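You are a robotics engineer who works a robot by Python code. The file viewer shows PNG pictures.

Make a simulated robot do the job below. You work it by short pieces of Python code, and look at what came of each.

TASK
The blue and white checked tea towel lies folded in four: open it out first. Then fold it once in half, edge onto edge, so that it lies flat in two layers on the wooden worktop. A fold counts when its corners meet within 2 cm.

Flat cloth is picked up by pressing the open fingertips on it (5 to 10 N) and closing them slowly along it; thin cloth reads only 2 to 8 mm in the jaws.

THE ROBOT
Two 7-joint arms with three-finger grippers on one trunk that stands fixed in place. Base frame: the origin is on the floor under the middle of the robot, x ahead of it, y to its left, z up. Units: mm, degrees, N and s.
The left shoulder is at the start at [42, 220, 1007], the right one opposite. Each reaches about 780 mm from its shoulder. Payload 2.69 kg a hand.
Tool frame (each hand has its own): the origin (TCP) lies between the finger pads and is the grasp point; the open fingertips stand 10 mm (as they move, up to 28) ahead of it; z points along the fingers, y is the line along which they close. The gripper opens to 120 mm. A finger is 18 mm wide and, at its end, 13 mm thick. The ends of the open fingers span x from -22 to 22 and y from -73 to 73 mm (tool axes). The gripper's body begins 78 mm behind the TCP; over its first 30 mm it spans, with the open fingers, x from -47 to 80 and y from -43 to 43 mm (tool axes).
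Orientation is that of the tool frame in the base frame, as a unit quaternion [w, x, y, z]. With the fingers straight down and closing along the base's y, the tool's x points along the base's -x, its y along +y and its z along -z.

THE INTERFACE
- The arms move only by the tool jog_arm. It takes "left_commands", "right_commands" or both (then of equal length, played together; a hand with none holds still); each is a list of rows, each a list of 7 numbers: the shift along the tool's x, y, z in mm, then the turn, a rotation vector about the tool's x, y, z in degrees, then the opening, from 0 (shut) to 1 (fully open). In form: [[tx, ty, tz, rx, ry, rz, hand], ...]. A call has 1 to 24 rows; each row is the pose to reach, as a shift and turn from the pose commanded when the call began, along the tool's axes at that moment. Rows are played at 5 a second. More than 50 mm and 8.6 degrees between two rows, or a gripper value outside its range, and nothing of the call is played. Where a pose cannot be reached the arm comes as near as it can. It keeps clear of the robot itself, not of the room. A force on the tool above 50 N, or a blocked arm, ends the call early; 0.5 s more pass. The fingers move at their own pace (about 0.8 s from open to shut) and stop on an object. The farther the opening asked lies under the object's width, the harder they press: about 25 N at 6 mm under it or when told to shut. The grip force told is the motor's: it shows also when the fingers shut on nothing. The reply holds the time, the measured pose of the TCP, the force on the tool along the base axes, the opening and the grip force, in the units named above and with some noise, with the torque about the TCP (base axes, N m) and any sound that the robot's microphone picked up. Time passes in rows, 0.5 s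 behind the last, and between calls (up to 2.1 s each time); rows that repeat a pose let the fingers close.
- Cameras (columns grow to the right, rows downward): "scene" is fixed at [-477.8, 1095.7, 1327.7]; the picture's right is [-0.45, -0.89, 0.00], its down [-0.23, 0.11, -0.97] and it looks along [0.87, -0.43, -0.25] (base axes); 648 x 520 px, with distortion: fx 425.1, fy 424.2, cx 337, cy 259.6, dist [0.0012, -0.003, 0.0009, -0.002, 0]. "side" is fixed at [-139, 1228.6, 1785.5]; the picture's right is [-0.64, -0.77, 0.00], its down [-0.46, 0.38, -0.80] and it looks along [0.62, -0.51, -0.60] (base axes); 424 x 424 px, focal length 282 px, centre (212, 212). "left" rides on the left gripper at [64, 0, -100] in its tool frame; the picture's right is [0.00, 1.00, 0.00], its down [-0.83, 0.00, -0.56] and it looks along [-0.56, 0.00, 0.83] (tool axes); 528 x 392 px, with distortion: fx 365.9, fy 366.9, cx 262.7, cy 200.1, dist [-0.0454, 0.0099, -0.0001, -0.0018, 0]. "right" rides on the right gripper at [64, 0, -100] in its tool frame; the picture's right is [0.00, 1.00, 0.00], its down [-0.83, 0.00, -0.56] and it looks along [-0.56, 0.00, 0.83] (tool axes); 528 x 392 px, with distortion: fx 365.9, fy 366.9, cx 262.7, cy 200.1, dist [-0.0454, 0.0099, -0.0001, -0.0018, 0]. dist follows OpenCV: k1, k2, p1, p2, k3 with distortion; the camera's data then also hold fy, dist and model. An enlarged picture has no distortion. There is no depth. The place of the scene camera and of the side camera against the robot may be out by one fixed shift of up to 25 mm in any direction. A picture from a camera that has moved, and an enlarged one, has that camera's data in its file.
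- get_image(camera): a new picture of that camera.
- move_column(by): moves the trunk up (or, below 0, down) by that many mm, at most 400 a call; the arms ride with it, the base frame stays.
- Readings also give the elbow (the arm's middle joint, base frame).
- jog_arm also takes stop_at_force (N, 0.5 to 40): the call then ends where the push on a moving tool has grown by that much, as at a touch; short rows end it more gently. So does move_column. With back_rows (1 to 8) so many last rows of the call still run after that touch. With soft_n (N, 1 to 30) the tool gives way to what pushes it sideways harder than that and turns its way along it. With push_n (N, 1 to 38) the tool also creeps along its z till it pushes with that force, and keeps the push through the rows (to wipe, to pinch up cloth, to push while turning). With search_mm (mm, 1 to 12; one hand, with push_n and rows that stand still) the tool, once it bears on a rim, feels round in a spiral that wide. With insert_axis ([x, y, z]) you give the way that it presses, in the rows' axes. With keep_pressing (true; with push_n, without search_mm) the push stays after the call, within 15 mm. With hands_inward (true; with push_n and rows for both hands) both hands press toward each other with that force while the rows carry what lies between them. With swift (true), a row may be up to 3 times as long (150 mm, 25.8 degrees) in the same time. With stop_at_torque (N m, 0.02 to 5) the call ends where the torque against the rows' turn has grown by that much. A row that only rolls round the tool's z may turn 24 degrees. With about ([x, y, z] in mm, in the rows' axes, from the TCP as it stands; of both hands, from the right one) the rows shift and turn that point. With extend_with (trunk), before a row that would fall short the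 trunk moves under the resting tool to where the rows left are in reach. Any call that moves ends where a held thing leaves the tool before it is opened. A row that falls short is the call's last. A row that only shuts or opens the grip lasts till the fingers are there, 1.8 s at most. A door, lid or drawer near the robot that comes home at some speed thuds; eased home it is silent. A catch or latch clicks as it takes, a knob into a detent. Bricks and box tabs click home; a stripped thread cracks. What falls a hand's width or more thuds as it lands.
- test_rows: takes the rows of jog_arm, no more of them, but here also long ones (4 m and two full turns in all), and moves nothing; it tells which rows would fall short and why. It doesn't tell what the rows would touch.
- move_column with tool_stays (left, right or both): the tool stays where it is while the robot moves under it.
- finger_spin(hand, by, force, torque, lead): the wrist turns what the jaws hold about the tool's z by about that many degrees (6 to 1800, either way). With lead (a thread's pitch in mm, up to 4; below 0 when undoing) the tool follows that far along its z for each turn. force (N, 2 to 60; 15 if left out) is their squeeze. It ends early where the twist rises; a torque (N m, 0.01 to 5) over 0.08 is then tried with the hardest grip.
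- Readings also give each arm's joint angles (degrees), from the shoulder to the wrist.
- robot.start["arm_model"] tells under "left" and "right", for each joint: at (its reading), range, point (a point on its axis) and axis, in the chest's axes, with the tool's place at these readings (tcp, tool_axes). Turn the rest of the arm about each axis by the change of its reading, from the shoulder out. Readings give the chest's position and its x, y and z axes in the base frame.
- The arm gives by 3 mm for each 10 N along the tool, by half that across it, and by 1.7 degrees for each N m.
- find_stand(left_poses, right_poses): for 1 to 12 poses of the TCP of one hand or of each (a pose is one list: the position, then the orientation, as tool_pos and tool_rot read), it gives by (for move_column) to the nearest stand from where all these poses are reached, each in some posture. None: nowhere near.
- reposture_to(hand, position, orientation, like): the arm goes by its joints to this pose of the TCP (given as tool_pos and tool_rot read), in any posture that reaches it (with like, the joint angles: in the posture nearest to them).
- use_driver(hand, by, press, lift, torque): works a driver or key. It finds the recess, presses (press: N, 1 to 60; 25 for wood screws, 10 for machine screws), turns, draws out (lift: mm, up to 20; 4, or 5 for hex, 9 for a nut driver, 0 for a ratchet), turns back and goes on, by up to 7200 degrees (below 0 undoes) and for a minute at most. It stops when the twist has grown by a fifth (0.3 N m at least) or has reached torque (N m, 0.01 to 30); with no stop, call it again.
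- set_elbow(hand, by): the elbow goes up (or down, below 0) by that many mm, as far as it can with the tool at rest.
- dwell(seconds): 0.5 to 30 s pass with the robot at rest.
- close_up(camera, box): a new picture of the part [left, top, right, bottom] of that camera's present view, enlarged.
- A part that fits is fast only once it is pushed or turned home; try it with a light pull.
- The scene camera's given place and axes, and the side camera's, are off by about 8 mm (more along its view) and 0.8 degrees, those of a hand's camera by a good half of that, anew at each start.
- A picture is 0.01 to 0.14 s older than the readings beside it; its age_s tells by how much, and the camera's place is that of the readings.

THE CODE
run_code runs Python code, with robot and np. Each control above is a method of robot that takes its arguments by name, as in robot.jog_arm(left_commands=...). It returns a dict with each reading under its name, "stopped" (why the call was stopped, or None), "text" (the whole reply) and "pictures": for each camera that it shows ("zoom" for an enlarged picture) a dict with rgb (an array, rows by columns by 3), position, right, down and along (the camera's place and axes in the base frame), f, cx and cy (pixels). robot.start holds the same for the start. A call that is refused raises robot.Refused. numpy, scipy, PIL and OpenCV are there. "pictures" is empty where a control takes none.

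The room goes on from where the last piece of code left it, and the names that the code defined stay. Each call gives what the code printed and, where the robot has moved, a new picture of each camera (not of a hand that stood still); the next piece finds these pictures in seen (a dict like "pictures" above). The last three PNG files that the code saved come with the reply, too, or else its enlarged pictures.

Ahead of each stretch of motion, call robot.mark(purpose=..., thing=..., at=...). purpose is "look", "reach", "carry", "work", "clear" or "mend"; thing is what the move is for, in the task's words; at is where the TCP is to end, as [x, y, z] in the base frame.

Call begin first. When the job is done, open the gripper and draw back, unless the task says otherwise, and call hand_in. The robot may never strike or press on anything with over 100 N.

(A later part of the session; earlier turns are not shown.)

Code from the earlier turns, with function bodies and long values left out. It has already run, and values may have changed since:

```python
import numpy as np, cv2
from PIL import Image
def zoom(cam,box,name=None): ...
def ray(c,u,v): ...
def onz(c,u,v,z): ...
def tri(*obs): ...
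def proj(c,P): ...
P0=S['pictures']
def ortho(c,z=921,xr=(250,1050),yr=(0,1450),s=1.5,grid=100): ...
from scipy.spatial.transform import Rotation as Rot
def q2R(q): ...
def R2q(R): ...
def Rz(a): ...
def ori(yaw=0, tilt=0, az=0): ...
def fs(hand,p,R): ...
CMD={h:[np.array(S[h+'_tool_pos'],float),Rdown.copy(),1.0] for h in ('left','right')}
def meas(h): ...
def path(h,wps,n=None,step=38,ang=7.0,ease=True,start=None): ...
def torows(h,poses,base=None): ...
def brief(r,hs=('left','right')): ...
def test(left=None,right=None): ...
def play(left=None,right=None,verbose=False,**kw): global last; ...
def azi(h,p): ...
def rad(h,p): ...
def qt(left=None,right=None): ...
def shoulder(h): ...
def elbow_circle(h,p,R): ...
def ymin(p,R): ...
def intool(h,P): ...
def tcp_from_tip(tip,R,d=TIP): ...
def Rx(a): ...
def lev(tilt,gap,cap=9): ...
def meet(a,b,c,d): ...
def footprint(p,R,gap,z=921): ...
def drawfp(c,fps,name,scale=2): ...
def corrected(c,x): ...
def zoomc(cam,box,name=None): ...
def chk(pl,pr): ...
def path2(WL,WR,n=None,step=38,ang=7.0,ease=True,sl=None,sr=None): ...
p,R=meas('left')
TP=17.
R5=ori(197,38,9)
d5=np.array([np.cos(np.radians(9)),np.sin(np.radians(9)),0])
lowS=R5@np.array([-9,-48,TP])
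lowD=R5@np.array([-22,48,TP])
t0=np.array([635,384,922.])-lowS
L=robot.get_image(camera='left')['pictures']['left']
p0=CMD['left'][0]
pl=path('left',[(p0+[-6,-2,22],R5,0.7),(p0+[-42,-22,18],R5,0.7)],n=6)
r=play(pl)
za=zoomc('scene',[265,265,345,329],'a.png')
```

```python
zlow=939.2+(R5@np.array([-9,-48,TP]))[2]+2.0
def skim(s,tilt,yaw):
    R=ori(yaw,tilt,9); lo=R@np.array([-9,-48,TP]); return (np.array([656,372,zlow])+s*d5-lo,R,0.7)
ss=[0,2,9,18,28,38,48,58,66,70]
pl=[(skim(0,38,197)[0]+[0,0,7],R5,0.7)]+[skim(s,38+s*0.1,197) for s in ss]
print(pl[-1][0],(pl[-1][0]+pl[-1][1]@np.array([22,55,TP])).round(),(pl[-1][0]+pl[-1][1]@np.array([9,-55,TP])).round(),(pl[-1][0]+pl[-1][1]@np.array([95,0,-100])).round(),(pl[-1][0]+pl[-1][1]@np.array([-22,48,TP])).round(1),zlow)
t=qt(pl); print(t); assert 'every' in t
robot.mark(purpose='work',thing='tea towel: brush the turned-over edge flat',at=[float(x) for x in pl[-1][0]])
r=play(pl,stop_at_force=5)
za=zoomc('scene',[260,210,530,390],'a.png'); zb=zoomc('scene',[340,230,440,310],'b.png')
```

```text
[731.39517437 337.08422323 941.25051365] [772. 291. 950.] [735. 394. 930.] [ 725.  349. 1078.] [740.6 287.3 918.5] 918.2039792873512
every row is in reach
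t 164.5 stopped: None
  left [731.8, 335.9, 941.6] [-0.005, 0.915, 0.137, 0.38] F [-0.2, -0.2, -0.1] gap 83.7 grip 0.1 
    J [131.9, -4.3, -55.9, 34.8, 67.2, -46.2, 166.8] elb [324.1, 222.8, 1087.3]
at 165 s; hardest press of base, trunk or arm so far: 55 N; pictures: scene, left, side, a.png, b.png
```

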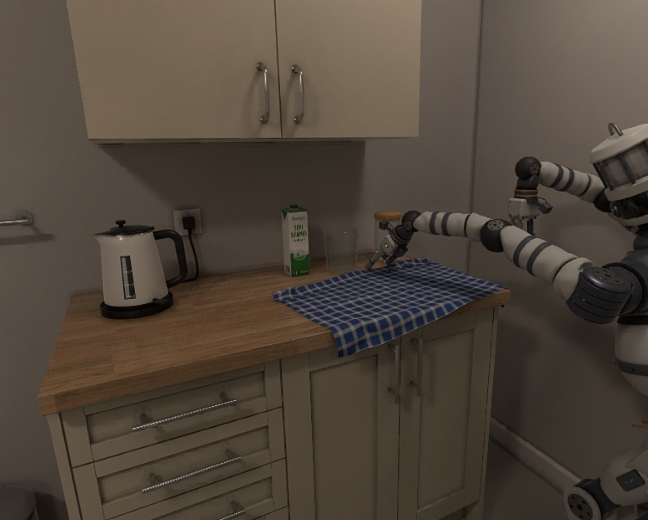

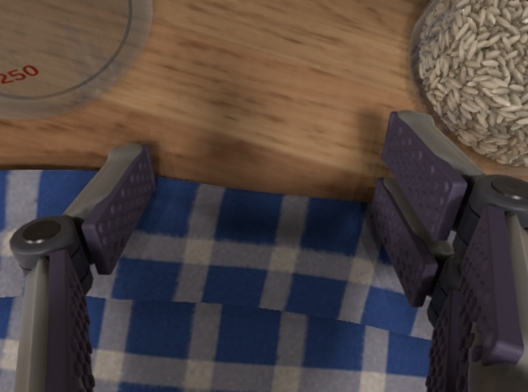

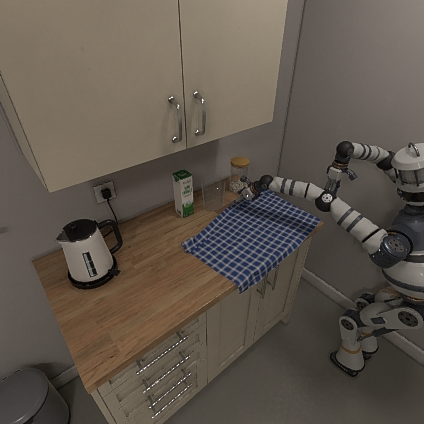

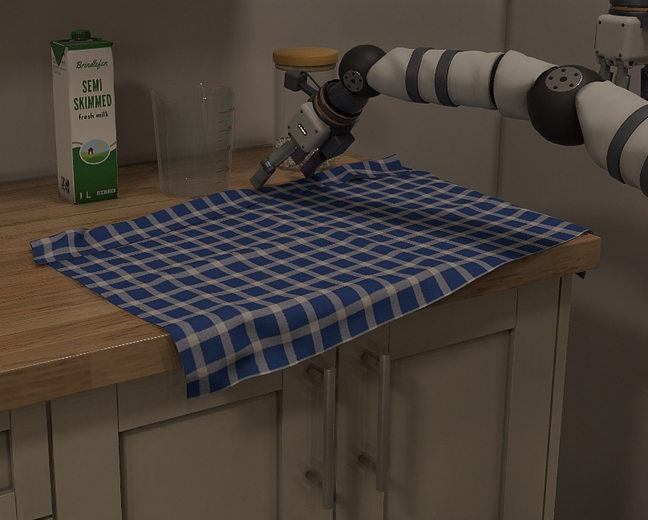

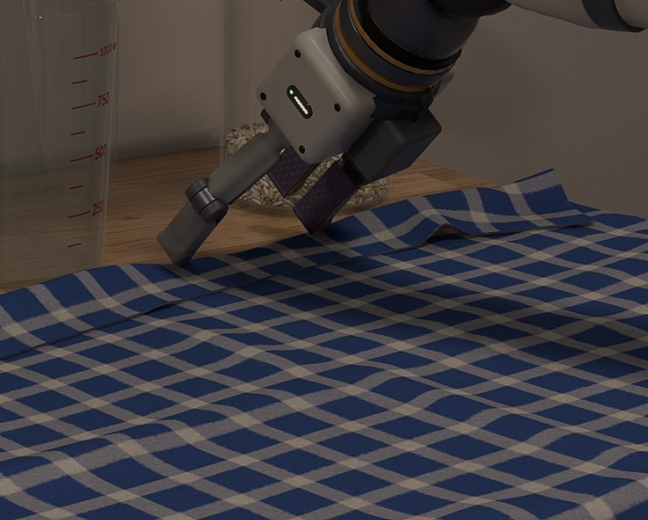

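```python
za=zoomc('scene',[315,310,395,374],'a.png'); zb=zoomc('side',[222,255,277,310],'b.png'); zc=zoomc('scene',[465,270,525,318],'c.png')
```

```text
at 165 s; hardest press of base, trunk or arm so far: 55 N; pictures: a.png, b.png, c.png
```

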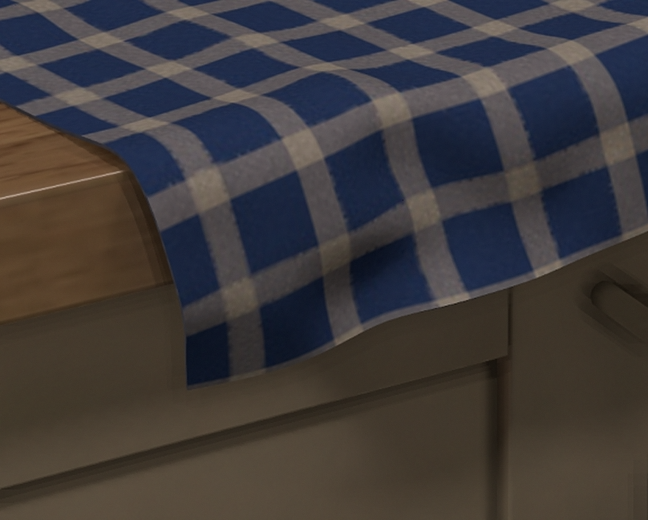

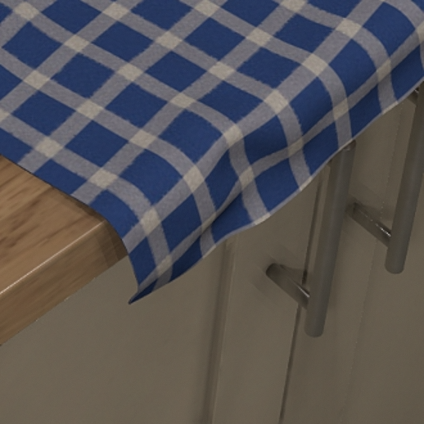

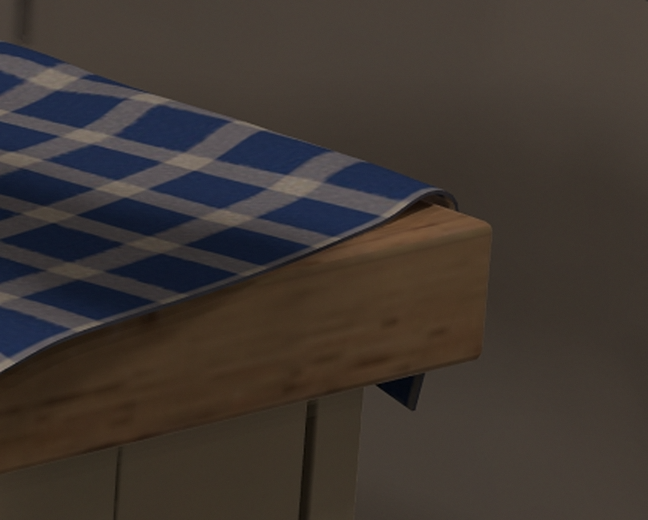

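```python
print('N2',tri((za,188,388),(zb,129,304)),'table edge',tri((za,124,169),(zb,106,219)),'bend',tri((za,148,195),(zb,126,240)))
print('edge pts',tri((za,248,374),(zb,160,288)),tri((za,347,337),(zb,209,247)),tri((za,450,303),(zb,262,218)))
print('handle',tri((za,603,300),(zb,274,272)))
Rg=ori(105,125,15); print(Rg.round(2))
pre=np.array([305,690,862.])-55*Rg[:,2]
pl=path('left',[([705,332,985],ori(190,44,9),0.62),([560,430,1030],ori(165,42,20),0.5),([380,660,1030],ori(135,58,25),0.42),([255,690,945],ori(112,90,18),0.4),(pre,Rg,0.4)],step=42,ang=7.6)
print(len(pl),qt(pl+[(pre+55*Rg[:,2],Rg,0.4)]))
for p,R,g in pl[::3]:
    c,n,rr,d=elbow_circle('left',p,R); print(p.round(),(p-220*R[:,2]).round(),round(d),'elbow max x',round(c[0]+rr*np.sqrt(1-n[0]**2)))
```

```text
N2 (array([337.9, 691.4, 850.1]), [0.6, 0.6]) table edge (array([346.1, 705.3, 919.1]), [0.4, 0.4]) bend (array([332.1, 704.9, 916.5]), [0.2, 0.2])
edge pts (array([333.9, 673.6, 852.1]), [0.5, 0.5]) (array([334.3, 639.2, 855.9]), [0.6, 0.6]) (array([326.1, 608.8, 863.1]), [0.5, 0.5])
handle (array([292.5, 604.2, 866.6]), [24.3, 24.3])
[[ 0.26  0.55  0.79]
 [-0.97  0.15  0.21]
 [-0.   -0.82  0.57]]
25 every row is in reach
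[725. 334. 955.] [ 572.  310. 1112.] 546 elbow max x 337
[ 651.  355. 1012.] [ 505.  322. 1174.] 502 elbow max x 336
[ 552.  437. 1030.] [ 413.  385. 1192.] 445 elbow max x 337
[ 476.  544. 1030.] [ 325.  477. 1175.] 416 elbow max x 334
[ 405.  643. 1030.] [ 241.  566. 1154.] 425 elbow max x 313
[ 322.  677. 1012.] [ 131.  595. 1086.] 393 elbow max x 287
[255. 690. 949.] [ 47. 620. 954.] 403 elbow max x 241
[256. 687. 884.] [ 58. 628. 809.] 452 elbow max x 219
[261. 678. 830.] [ 87. 632. 704.] 511 elbow max x 184
at 165 s; hardest press of base, trunk or arm so far: 55 N; pictures: scene, side
```

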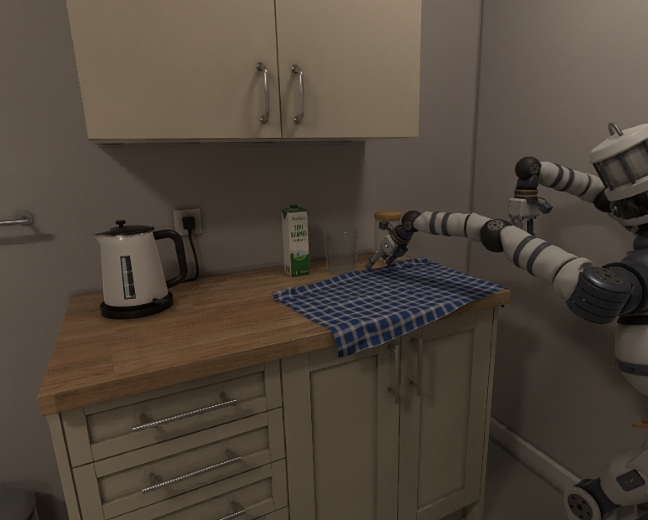

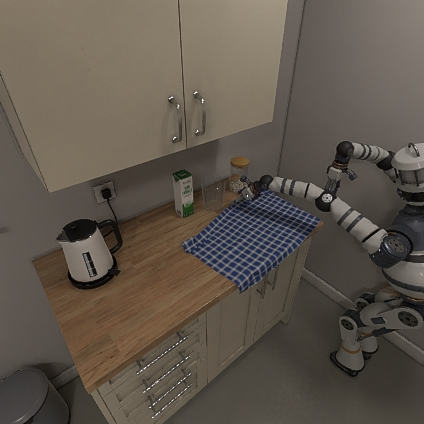

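```python
def maxstep(h,ps):
    W=[tuple(CMD[h])]+ps
    return round(max(np.linalg.norm(W[i+1][0]-W[i][0]) for i in range(len(ps))),1),round(max(np.degrees(Rot.from_matrix(W[i][1].T@W[i+1][1]).magnitude()) for i in range(len(ps))),1)
Rg=ori(100,128,10); clos=np.array([336,678,869.]); tg=clos-20*Rg[:,2]; pre=tg-52*Rg[:,2]; print(tg,pre)
pl=path('left',[([705,332,985],ori(188,44,9),0.62),([560,430,1030],ori(162,44,20),0.5),([380,660,1030],ori(130,60,22),0.4),([258,690,945],ori(107,92,14),0.34),(pre,Rg,0.32)],step=45,ang=7.6,n=24)
print(maxstep('left',pl)); t=qt(pl+[(tg,Rg,0.32)]); print(t); assert 'every' in t
robot.mark(purpose='reach',thing='tea towel, near left corner',at=[float(x) for x in tg])
r=play(pl)
za=zoomc('scene',[315,310,415,390],'a.png'); zb=zoomc('side',[222,255,292,325],'b.png')
```

```text
[320.47921801 675.26326737 856.68677049] [280.12518483 668.14776254 824.67237378]
(np.float64(49.9), np.float64(7.3))
every row is in reach
t 170.1 stopped: None
  left [279.8, 668.9, 826.2] [0.691, -0.337, 0.281, -0.574] F [-0.3, -0.8, 0.0] gap 39.7 grip 0.2 
    J [169.6, 117.4, -2.8, 53.1, 65.9, -87.9, -65.5] elb [-5.4, 477.4, 875.7]
at 170 s; hardest press of base, trunk or arm so far: 55 N; pictures: scene, left, side, a.png, b.png
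```

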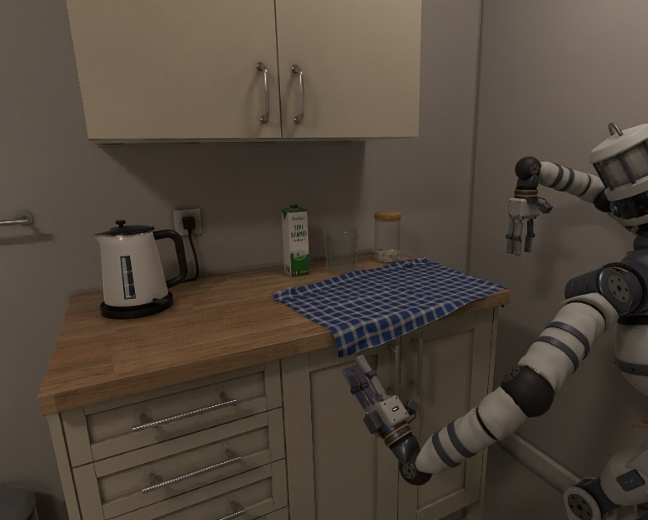

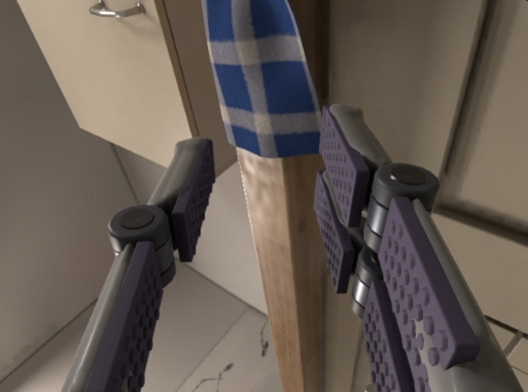

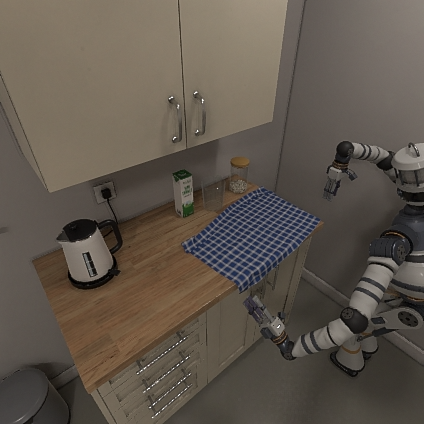

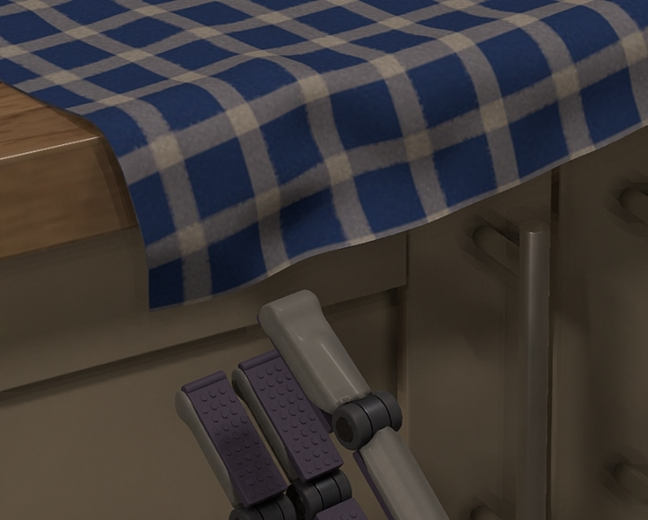

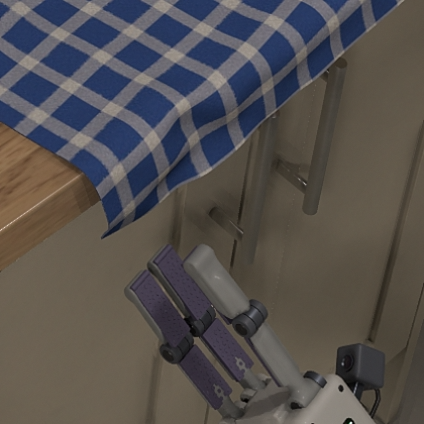

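```python
L=robot.get_image(camera='left')['pictures']['left']
p,R=meas('left')
m=tri((za,202,379),(zb,137,280)); tr=p+R@np.array([-13,20,21.]); print('tip seen',m,'true',tr.round(1)); off=tr-m[0]
m2=tri((za,257,357),(zb,160,252)); print('tip2 seen',m2,'true',(p+R@np.array([13,20,21.])).round(1))
n2=tri((za,150,309),(zb,101,238)); print('N2',n2,(n2[0]+off).round(1),intool('left',n2[0]+off))
print('N2 with hand cam',tri((za,150,309),(zb,101,238),(L,321,153)))
o,d=ray(L,321,153); print([(o+d*(Y-o[1])/d[1]).round(1) for Y in (688,692,696)])
print('handle foot on door',tri((za,484,237),(zb,217,213)))
zoom('left',[200,70,380,205],'a.png');
```

```text
tip seen (array([307.4, 687.2, 836. ]), [1.2, 1.2]) true [305.8 687.  823.4]
tip2 seen (array([313.6, 660.7, 835.1]), [0.5, 0.5]) true [310.5 661.4 823.3]
N2 (array([338.3, 691.3, 850.5]), [0.6, 0.6]) [336.7 691.1 837.9] [-11.4  27.7  54.5]
N2 with hand cam (array([341. , 691. , 845.3]), [4.0, 1.7, 5.4])
[array([332.5, 688. , 836.5]), array([337.3, 692. , 839.4]), array([342.1, 696. , 842.4])]
handle foot on door (array([291.4, 604.1, 868.3]), [24.2, 24.2])
at 170 s; hardest press of base, trunk or arm so far: 55 N; pictures: a.png
```

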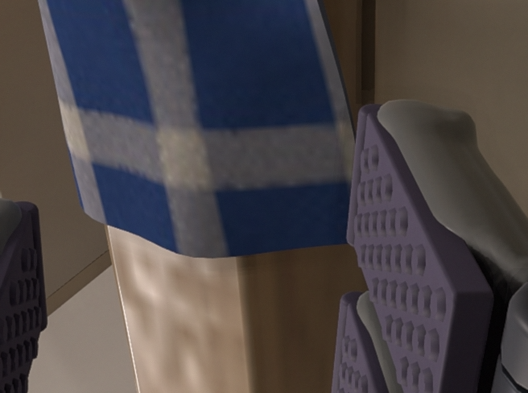

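```python
Z=zoom('left',[200,160,400,310],'a.png')
def atx(c,u,v,X): o,d=ray(c,u,v); return (o+d*(X-o[0])/d[0]).round(1)
for X in (342,346,350):
    print(X,'top',atx(L,241,165,X),atx(L,268,345,X),'bottom',atx(L,283,165,X),atx(L,300,345,X))
print('junction',[onz(L,328,60,z).round(1) for z in (868,872,876,880)])
print('door bottom',[onz(P0['right'],400,40,z).round() for z in (80,100,120)])
print('table edge by right cam',[onz(P0['right'],420,156,z).round() for z in (910,919)],'left cam',[onz(P0['left'],264,23,z).round() for z in (910,919)])
```

```text
342 top [342.  723.9 899.7] [342.  976.  912.7] bottom [342.  712.  866.7] [342.  924.6 867.6]
346 top [346.  728.1 903.9] [346.  988.1 917.3] bottom [346.  715.8 869.9] [346.  935.1 870.9]
350 top [350.  732.3 908.2] [ 350.  1000.2  921.9] bottom [350.  719.6 873. ] [350.  945.5 874.1]
junction [array([394.1, 673.1, 868. ]), array([401.1, 676.3, 872. ]), array([408.1, 679.5, 876. ]), array([415.1, 682.7, 880. ])]
door bottom [array([403., 430.,  80.]), array([400., 423., 100.]), array([397., 416., 120.])]
table edge by right cam [array([346., 170., 910.]), array([342., 166., 919.])] left cam [array([350., 410., 910.]), array([348., 410., 919.])]
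at 170 s; hardest press of base, trunk or arm so far: 55 N; pictures: a.png
```

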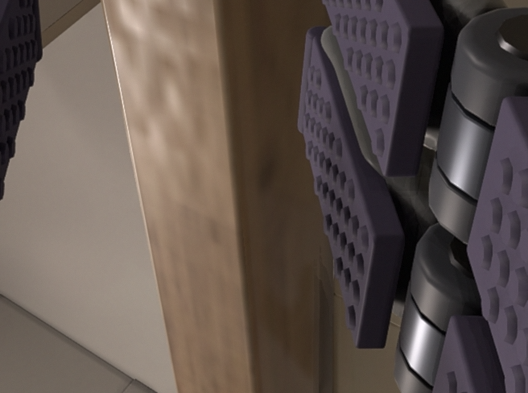

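```python
ZT=911.; TIP=26.
t1=np.array([325.5,676,845.]); 
pl=[(t1-40*Rg[:,2]-5*Rg[:,1],Rg,0.33),(t1-28*Rg[:,2]+1*Rg[:,1],Rg,0.33),(t1-16*Rg[:,2]+1*Rg[:,1],Rg,0.33),(t1-6*Rg[:,2],Rg,0.33),(t1,Rg,0.33)]
print(qt(pl))
r=play(pl,stop_at_force=4)
za=zoomc('scene',[320,320,380,368],'a.png'); zb=zoomc('side',[225,265,270,310],'b.png'); zoom('left',[180,80,360,215],'c.png');
```

```text
left hand would fall short: row 1, 2, 3, 4, 5 (row 1: joint 1 at its end (1 is at the shoulder); short by 12.0 mm and 0.0 degrees; another posture of the arm reaches the last pose; with extend_with the robot looks for a place from which the rows are in reach)
t 170.4 stopped: None
  left [281.3, 669.6, 825.6] [0.69, -0.338, 0.282, -0.574] F [0.3, 0.7, 0.1] gap 39.7 grip 0.0 
    J [169.5, 117.3, -2.8, 53.3, 66.0, -87.8, -65.6] elb [-5.4, 477.4, 875.7]
at 170 s; hardest press of base, trunk or arm so far: 55 N; pictures: scene, side, a.png, b.png, c.png
```

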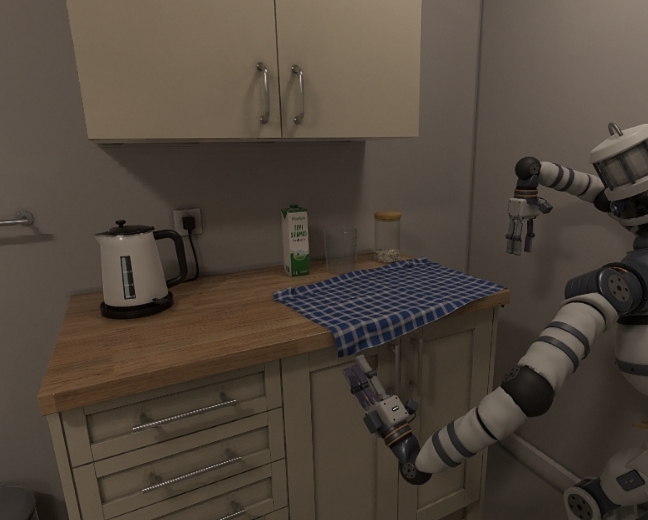

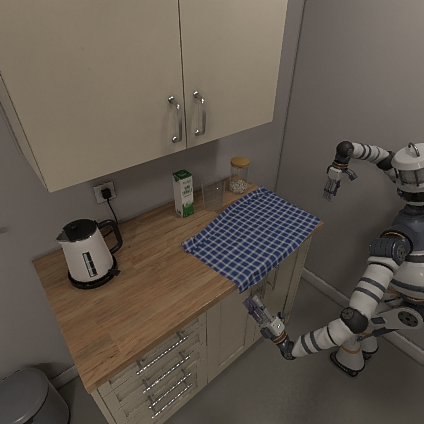

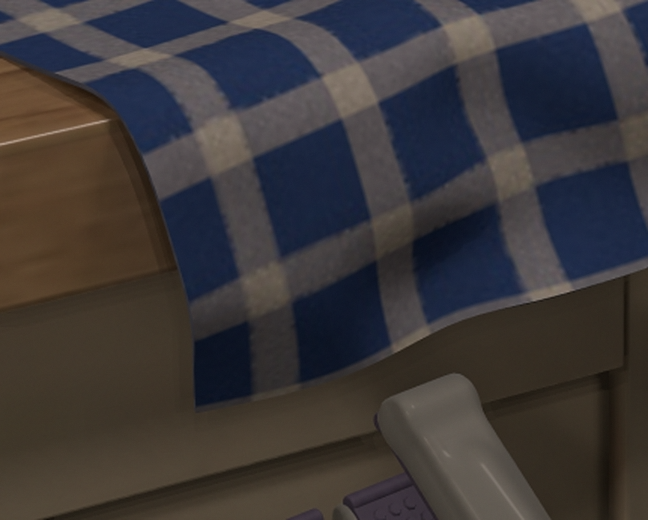

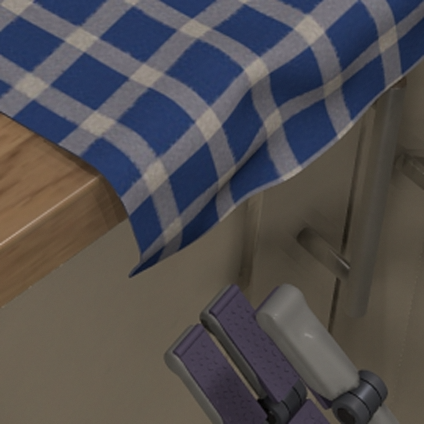

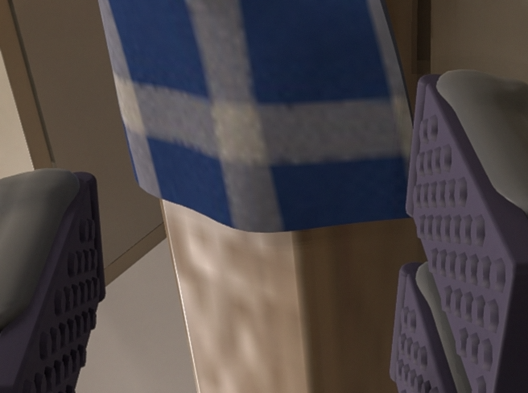

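```python
p,R=meas('left'); CMD['left']=[p,Rg.copy(),0.33]
ok=False
for ph in (120,118,116):
    Rg2=ori(100,ph,10); t1=np.array([355,682,841.])-TIP*Rg2[:,2]-19*Rg2[:,1]
    pl=[(t1-42*Rg2[:,2]-3*Rg2[:,1],ori(100,(128+ph)/2,10),0.32),(t1-33*Rg2[:,2],Rg2,0.32),(t1-20*Rg2[:,2],Rg2,0.32),(t1-8*Rg2[:,2],Rg2,0.32),(t1,Rg2,0.32)]
    t=qt(pl); print(ph,t1.round(1),t[:150])
    if 'every' in t: ok=True;break
assert ok
r=play(pl,stop_at_force=4)
za=zoomc('scene',[320,320,380,368],'a.png'); zb=zoomc('side',[225,265,270,310],'b.png'); zoom('left',[180,80,360,215],'c.png');
```

```text
120 [323.5 676.4 844.5] every row is in reach
t 172.7 stopped: None
  left [323.4, 676.9, 846.2] [0.663, -0.382, 0.323, -0.556] F [0.4, -0.2, 0.0] gap 38.6 grip 0.1 
    J [158.8, 109.1, 3.4, 62.0, 71.8, -77.8, -68.7] elb [-3.0, 497.3, 916.4]
at 173 s; hardest press of base, trunk or arm so far: 55 N; pictures: scene, left, side, a.png, b.png, c.png
```

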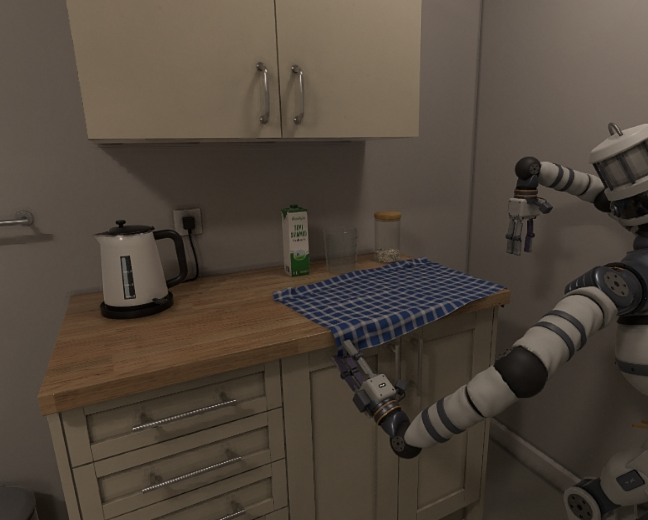

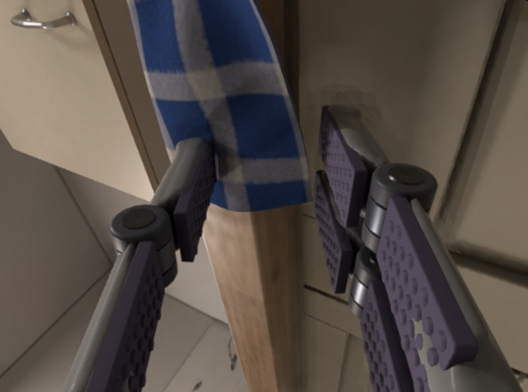

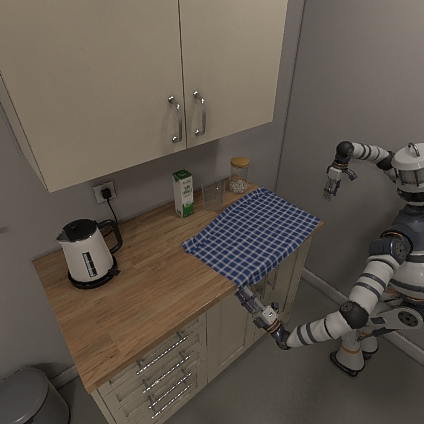

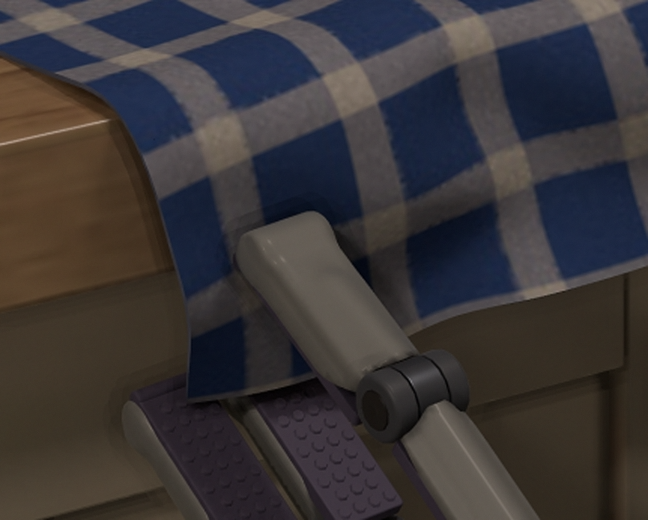

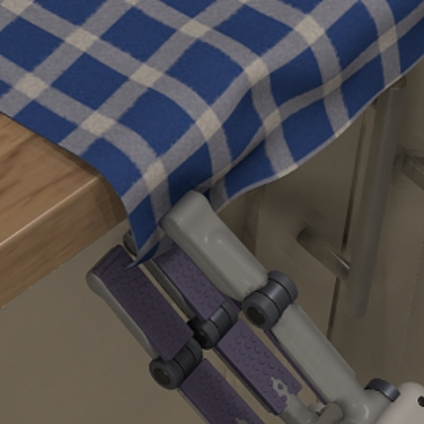

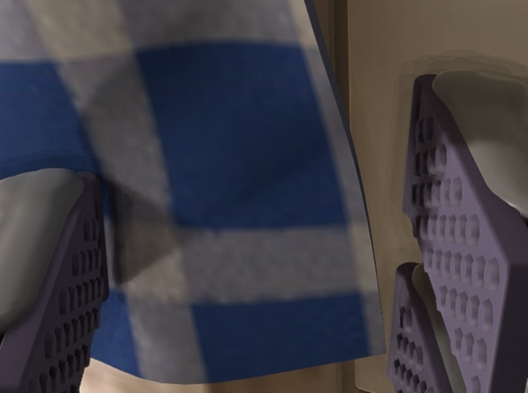

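```python
p0=CMD['left'][0].copy()
pl=[(p0+np.array(d),Rg2,g) for d,g in (([0,0,3],0.27),([-1.5,0,5],0.215),([-3.5,0,6],0.16),([-5.5,0,7],0.11),([-7.5,0,7.5],0.06),([-9,0,8],0),([-9,0,8],0),([-9,0,8],0))]
print(qt(pl))
robot.mark(purpose='work',thing='tea towel: grip the near left corner',at=[float(x) for x in pl[-1][0]])
r=play(pl)
za=zoomc('scene',[320,320,380,368],'a.png'); zb=zoomc('side',[225,265,270,310],'b.png'); zoom('left',[180,80,360,215],'c.png');
```

```text
every row is in reach
t 174.4 stopped: None
  left [313.8, 676.0, 853.8] [0.664, -0.386, 0.323, -0.553] F [1.3, 0.4, 0.8] gap 7.4 grip 22.9 
    J [149.3, 108.4, 10.5, 65.6, 74.0, -78.4, -70.0] elb [-5.7, 500.6, 928.6]
at 174 s; hardest press of base, trunk or arm so far: 55 N; pictures: scene, left, side, a.png, b.png, c.png
```

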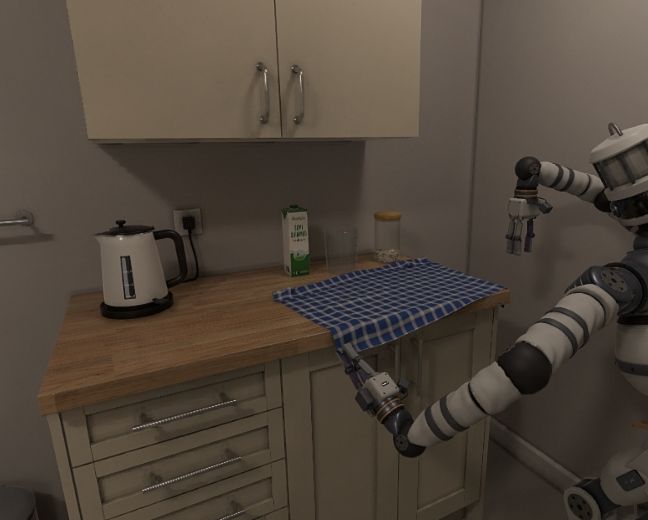

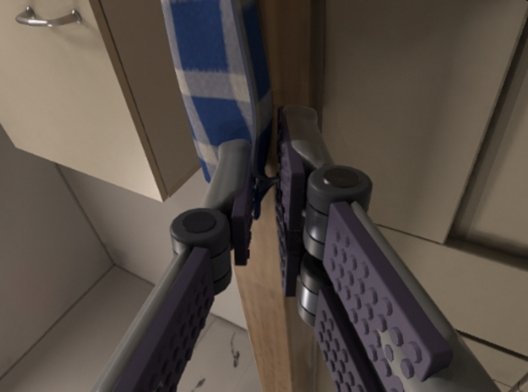

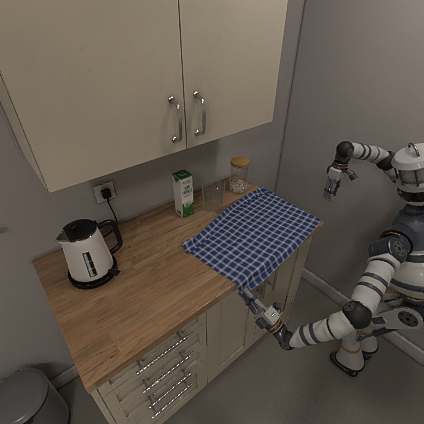

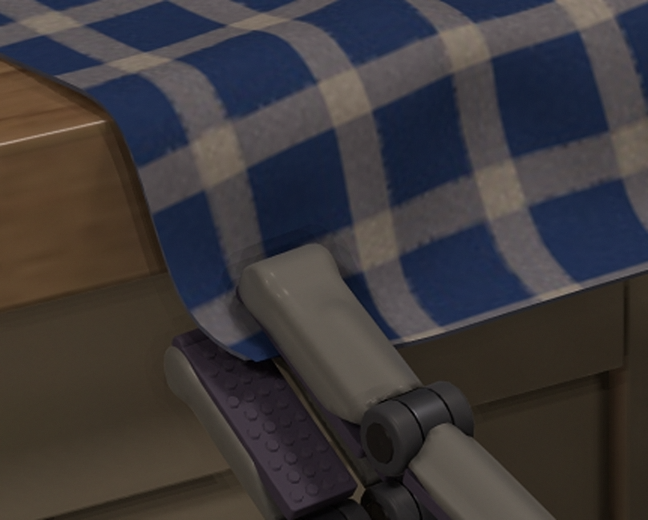

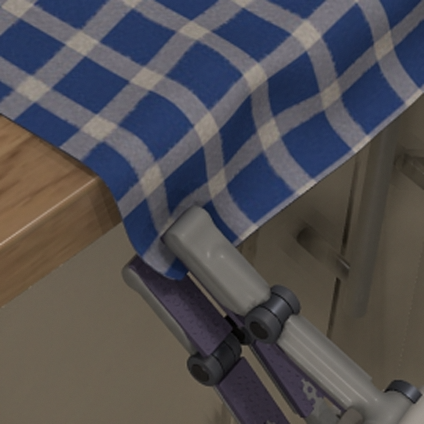

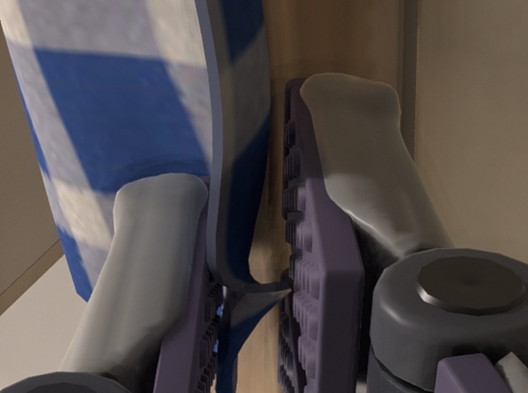

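```python
zoom('left',[230,140,318,206],'a.png'); zoomc('scene',[332,335,372,367],'b.png'); 
```

```text
at 174 s; hardest press of base, trunk or arm so far: 55 N; pictures: a.png, b.png
```

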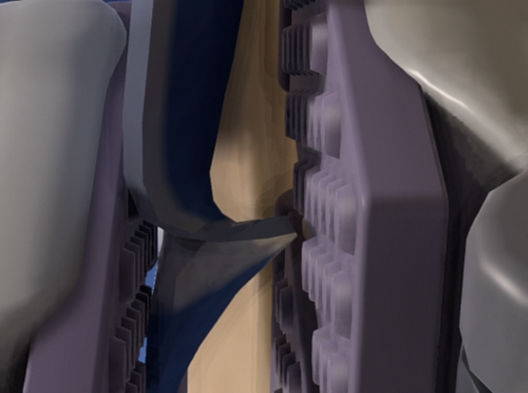

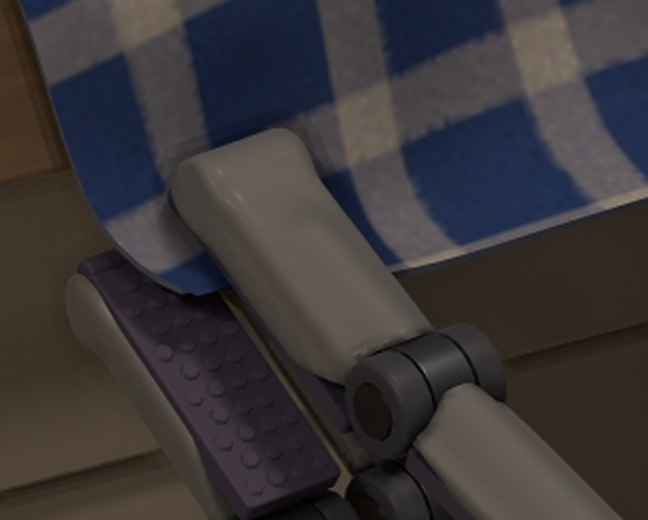

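```python
def tp(tip,R,g): return (tcp_from_tip(tip,R,TIP),R,g)
pl=path('left',[tp([308,686,890],ori(101,106,11),0),tp([283,715,918],ori(103,90,13),0),tp([258,768,928],ori(105,80,15),0)],n=14)
t=qt(pl); print(t,maxstep('left',pl)); assert 'every' in t
robot.mark(purpose='work',thing='tea towel: draw it left by the near corner',at=[float(x) for x in pl[-1][0]])
r=play(pl)
za=zoomc('scene',[260,210,530,390],'a.png'); zb=zoomc('side',[175,165,335,325],'b.png')
Image.fromarray(ortho(zb,z=920,xr=(200,860),yr=(30,880),s=1,grid=100)).save('c.png')
```

```text
every row is in reach (np.float64(19.0), np.float64(3.4))
t 177.6 stopped: None
  left [232.5, 760.2, 935.2] [-0.51, 0.609, -0.466, 0.389] F [-0.2, -0.5, -0.1] gap 7.4 grip 23.1 
    J [73.2, 124.2, 82.4, 72.8, 50.0, -48.3, -30.3] elb [-64.4, 474.8, 1090.3]
at 178 s; hardest press of base, trunk or arm so far: 55 N; pictures: scene, left, side, a.png, b.png, c.png
```

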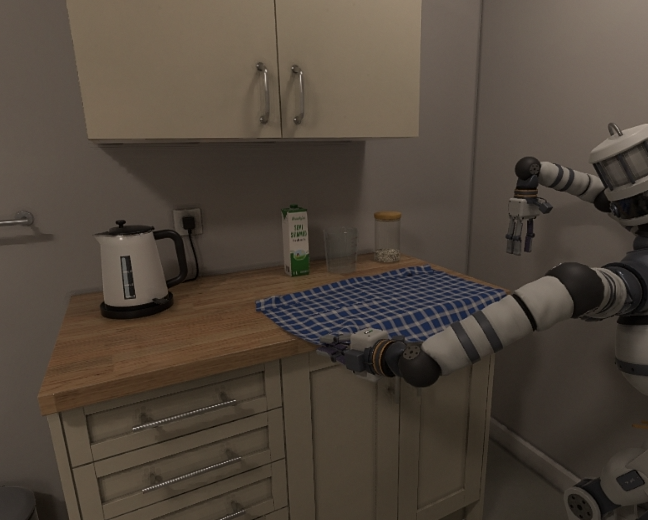

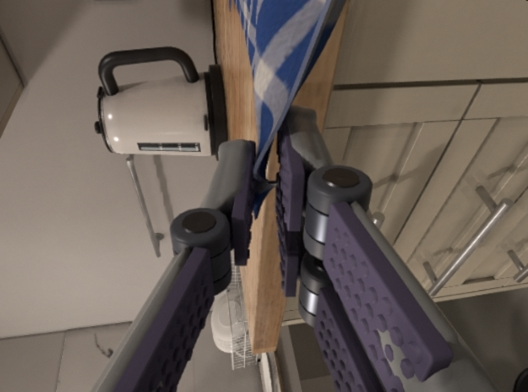

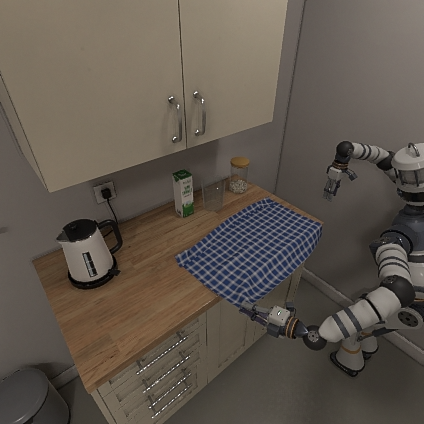

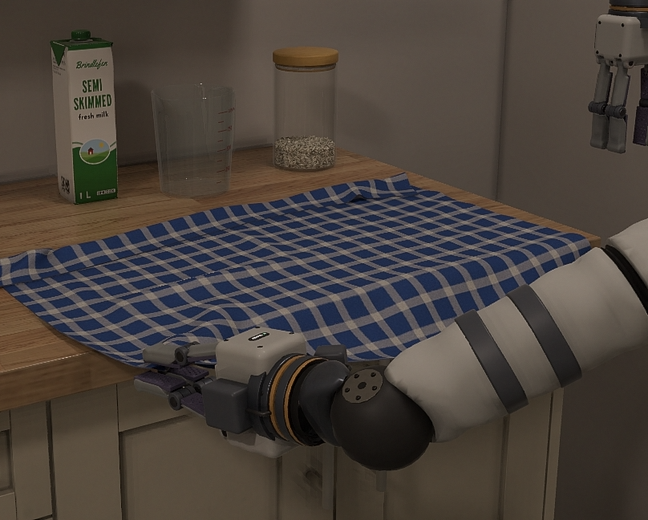

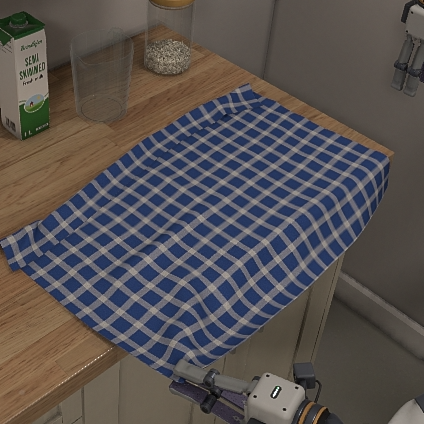

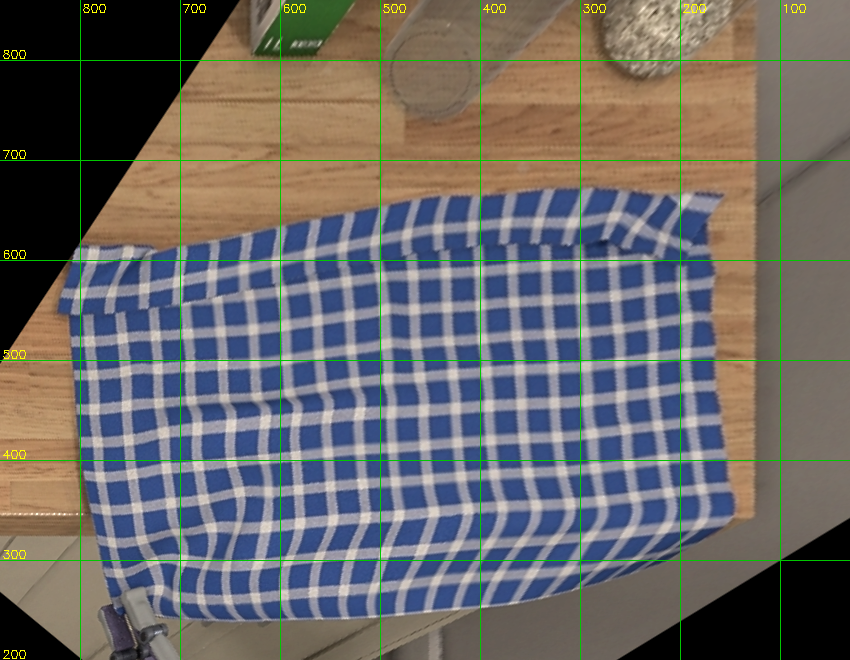

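```python
zb=zoomc('side',[290,200,345,255],'b.png'); za=zoomc('scene',[460,265,530,321],'a.png')
print(onz(zb,243,186,920),onz(zb,130,100,920))
```

```text
[342.56739319 146.06811729 920.        ] [440.63384035 125.063221   920.        ]
at 179 s; hardest press of base, trunk or arm so far: 55 N; pictures: b.png, a.png
```

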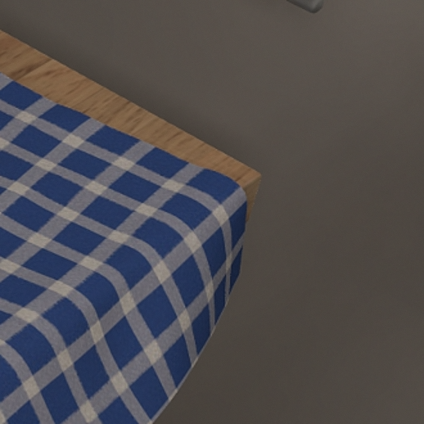

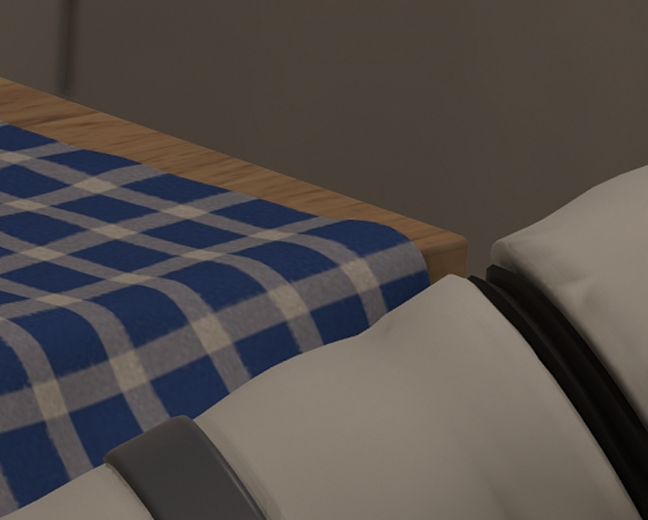

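```python
R6=ori(0,12,40); a6=np.array([372,172,ZT+2]); b6=np.array([448,160,ZT+2])
pr=path('right',[tp(a6+[-2,-12,45],R6,0.05),tp(a6+[0,0,16],R6,0)],n=8)
dn=[tp(a6+[0,0,d],R6,0) for d in (11,7,4,1,-2,-5)]
t=qt(None,pr+dn+[tp(b6,R6,0)]); print(t,min(ymin(p,R) for p,R,g in pr)); assert 'every' in t
robot.mark(purpose='reach',thing='tea towel, near its right corner',at=[float(x) for x in dn[3][0]])
r=play(None,pr)
r=play(None,dn,stop_at_force=3)
za=zoom('right',[120,0,440,240],'a.png')
```

```text
every row is in reach -174.00548848942879
t 180.8 stopped: None
  right [368.6, 166.7, 953.0] [0.079, 0.002, 0.994, 0.069] F [-0.3, 0.3, 0.2] gap 0.3 grip 20.1 
    J [142.5, -12.9, 89.0, 71.1, -68.0, -83.4, 84.8] elb [282.2, -127.1, 1144.0]
t 182.5 stopped: stopped in row 6 (right hand): the force on the tool changed by as much as was asked; the commanded pose now lies on the row's line, as far along as the tool got
  right [369.9, 167.7, 938.7] [0.079, 0.002, 0.994, 0.069] F [0.5, 0.4, 0.3] gap 0.3 grip 21.2 
    J [141.7, -12.9, 87.5, 72.6, -68.5, -81.4, 85.6] elb [286.8, -124.5, 1142.2]
at 182 s; hardest press of base, trunk or arm so far: 55 N; pictures: scene, right, side, a.png
```

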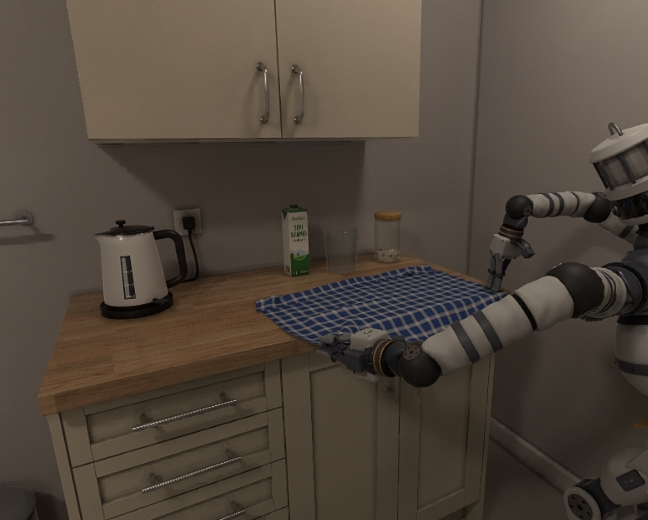

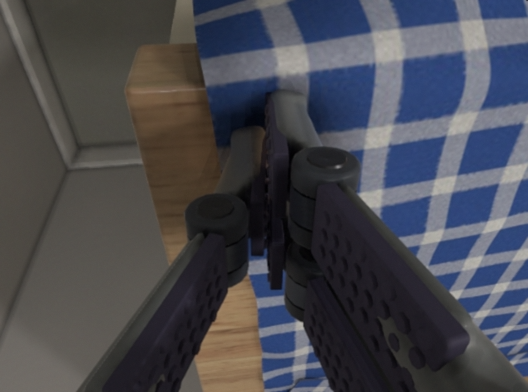

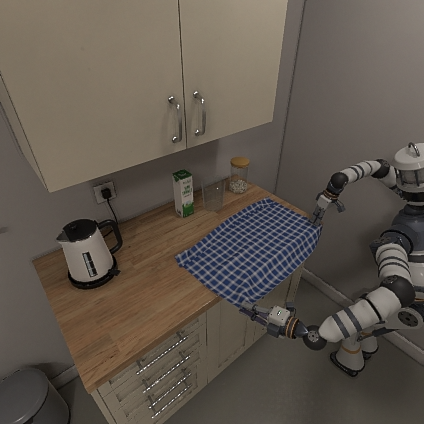

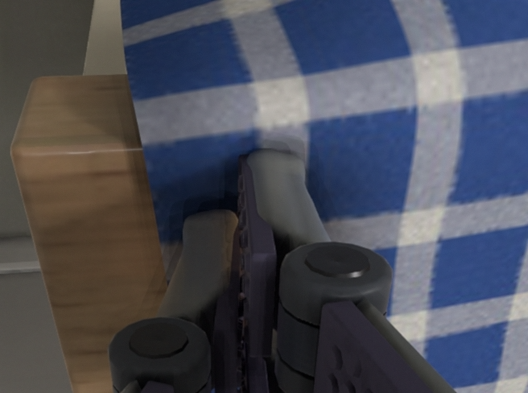

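```python
robot.mark(purpose='work',thing='tea towel: slide the near right corner onto the worktop',at=[444.,160.,938.])
pl=path('left',[tp([290,750,932],ori(105,80,15),0)],n=4); t=qt(pl); print(t); assert 'every' in t
r=play(pl)
p0,R0,_=CMD['right']; dv=np.array([73,-8,0.])
r=play(None,[(p0+s*dv,R0,0) for s in (0,0,0,0.04,0.13,0.25,0.38,0.51,0.64,0.77,0.89,0.97,1)],push_n=5)
za=zoom('right',[120,0,440,240],'a.png'); zb=zoomc('side',[280,190,345,255],'b.png')
```

```text
every row is in reach
t 183.7 stopped: None
  left [264.5, 740.7, 938.7] [-0.511, 0.609, -0.465, 0.39] F [0.0, -0.7, -0.5] gap 7.4 grip 23.1 
    J [73.4, 125.0, 87.3, 80.2, 50.8, -40.2, -33.2] elb [-70.4, 476.5, 1095.6]
t 186.7 stopped: None
  right [440.2, 160.8, 939.8] [0.077, 0.001, 0.994, 0.071] F [-1.2, -0.4, 4.9] gap 0.3 grip 20.0 
    J [138.2, -16.5, 83.8, 52.8, -67.6, -83.7, 69.2] elb [290.1, -112.7, 1119.8]
at 187 s; hardest press of base, trunk or arm so far: 55 N; pictures: scene, right, left, side, a.png, b.png
```

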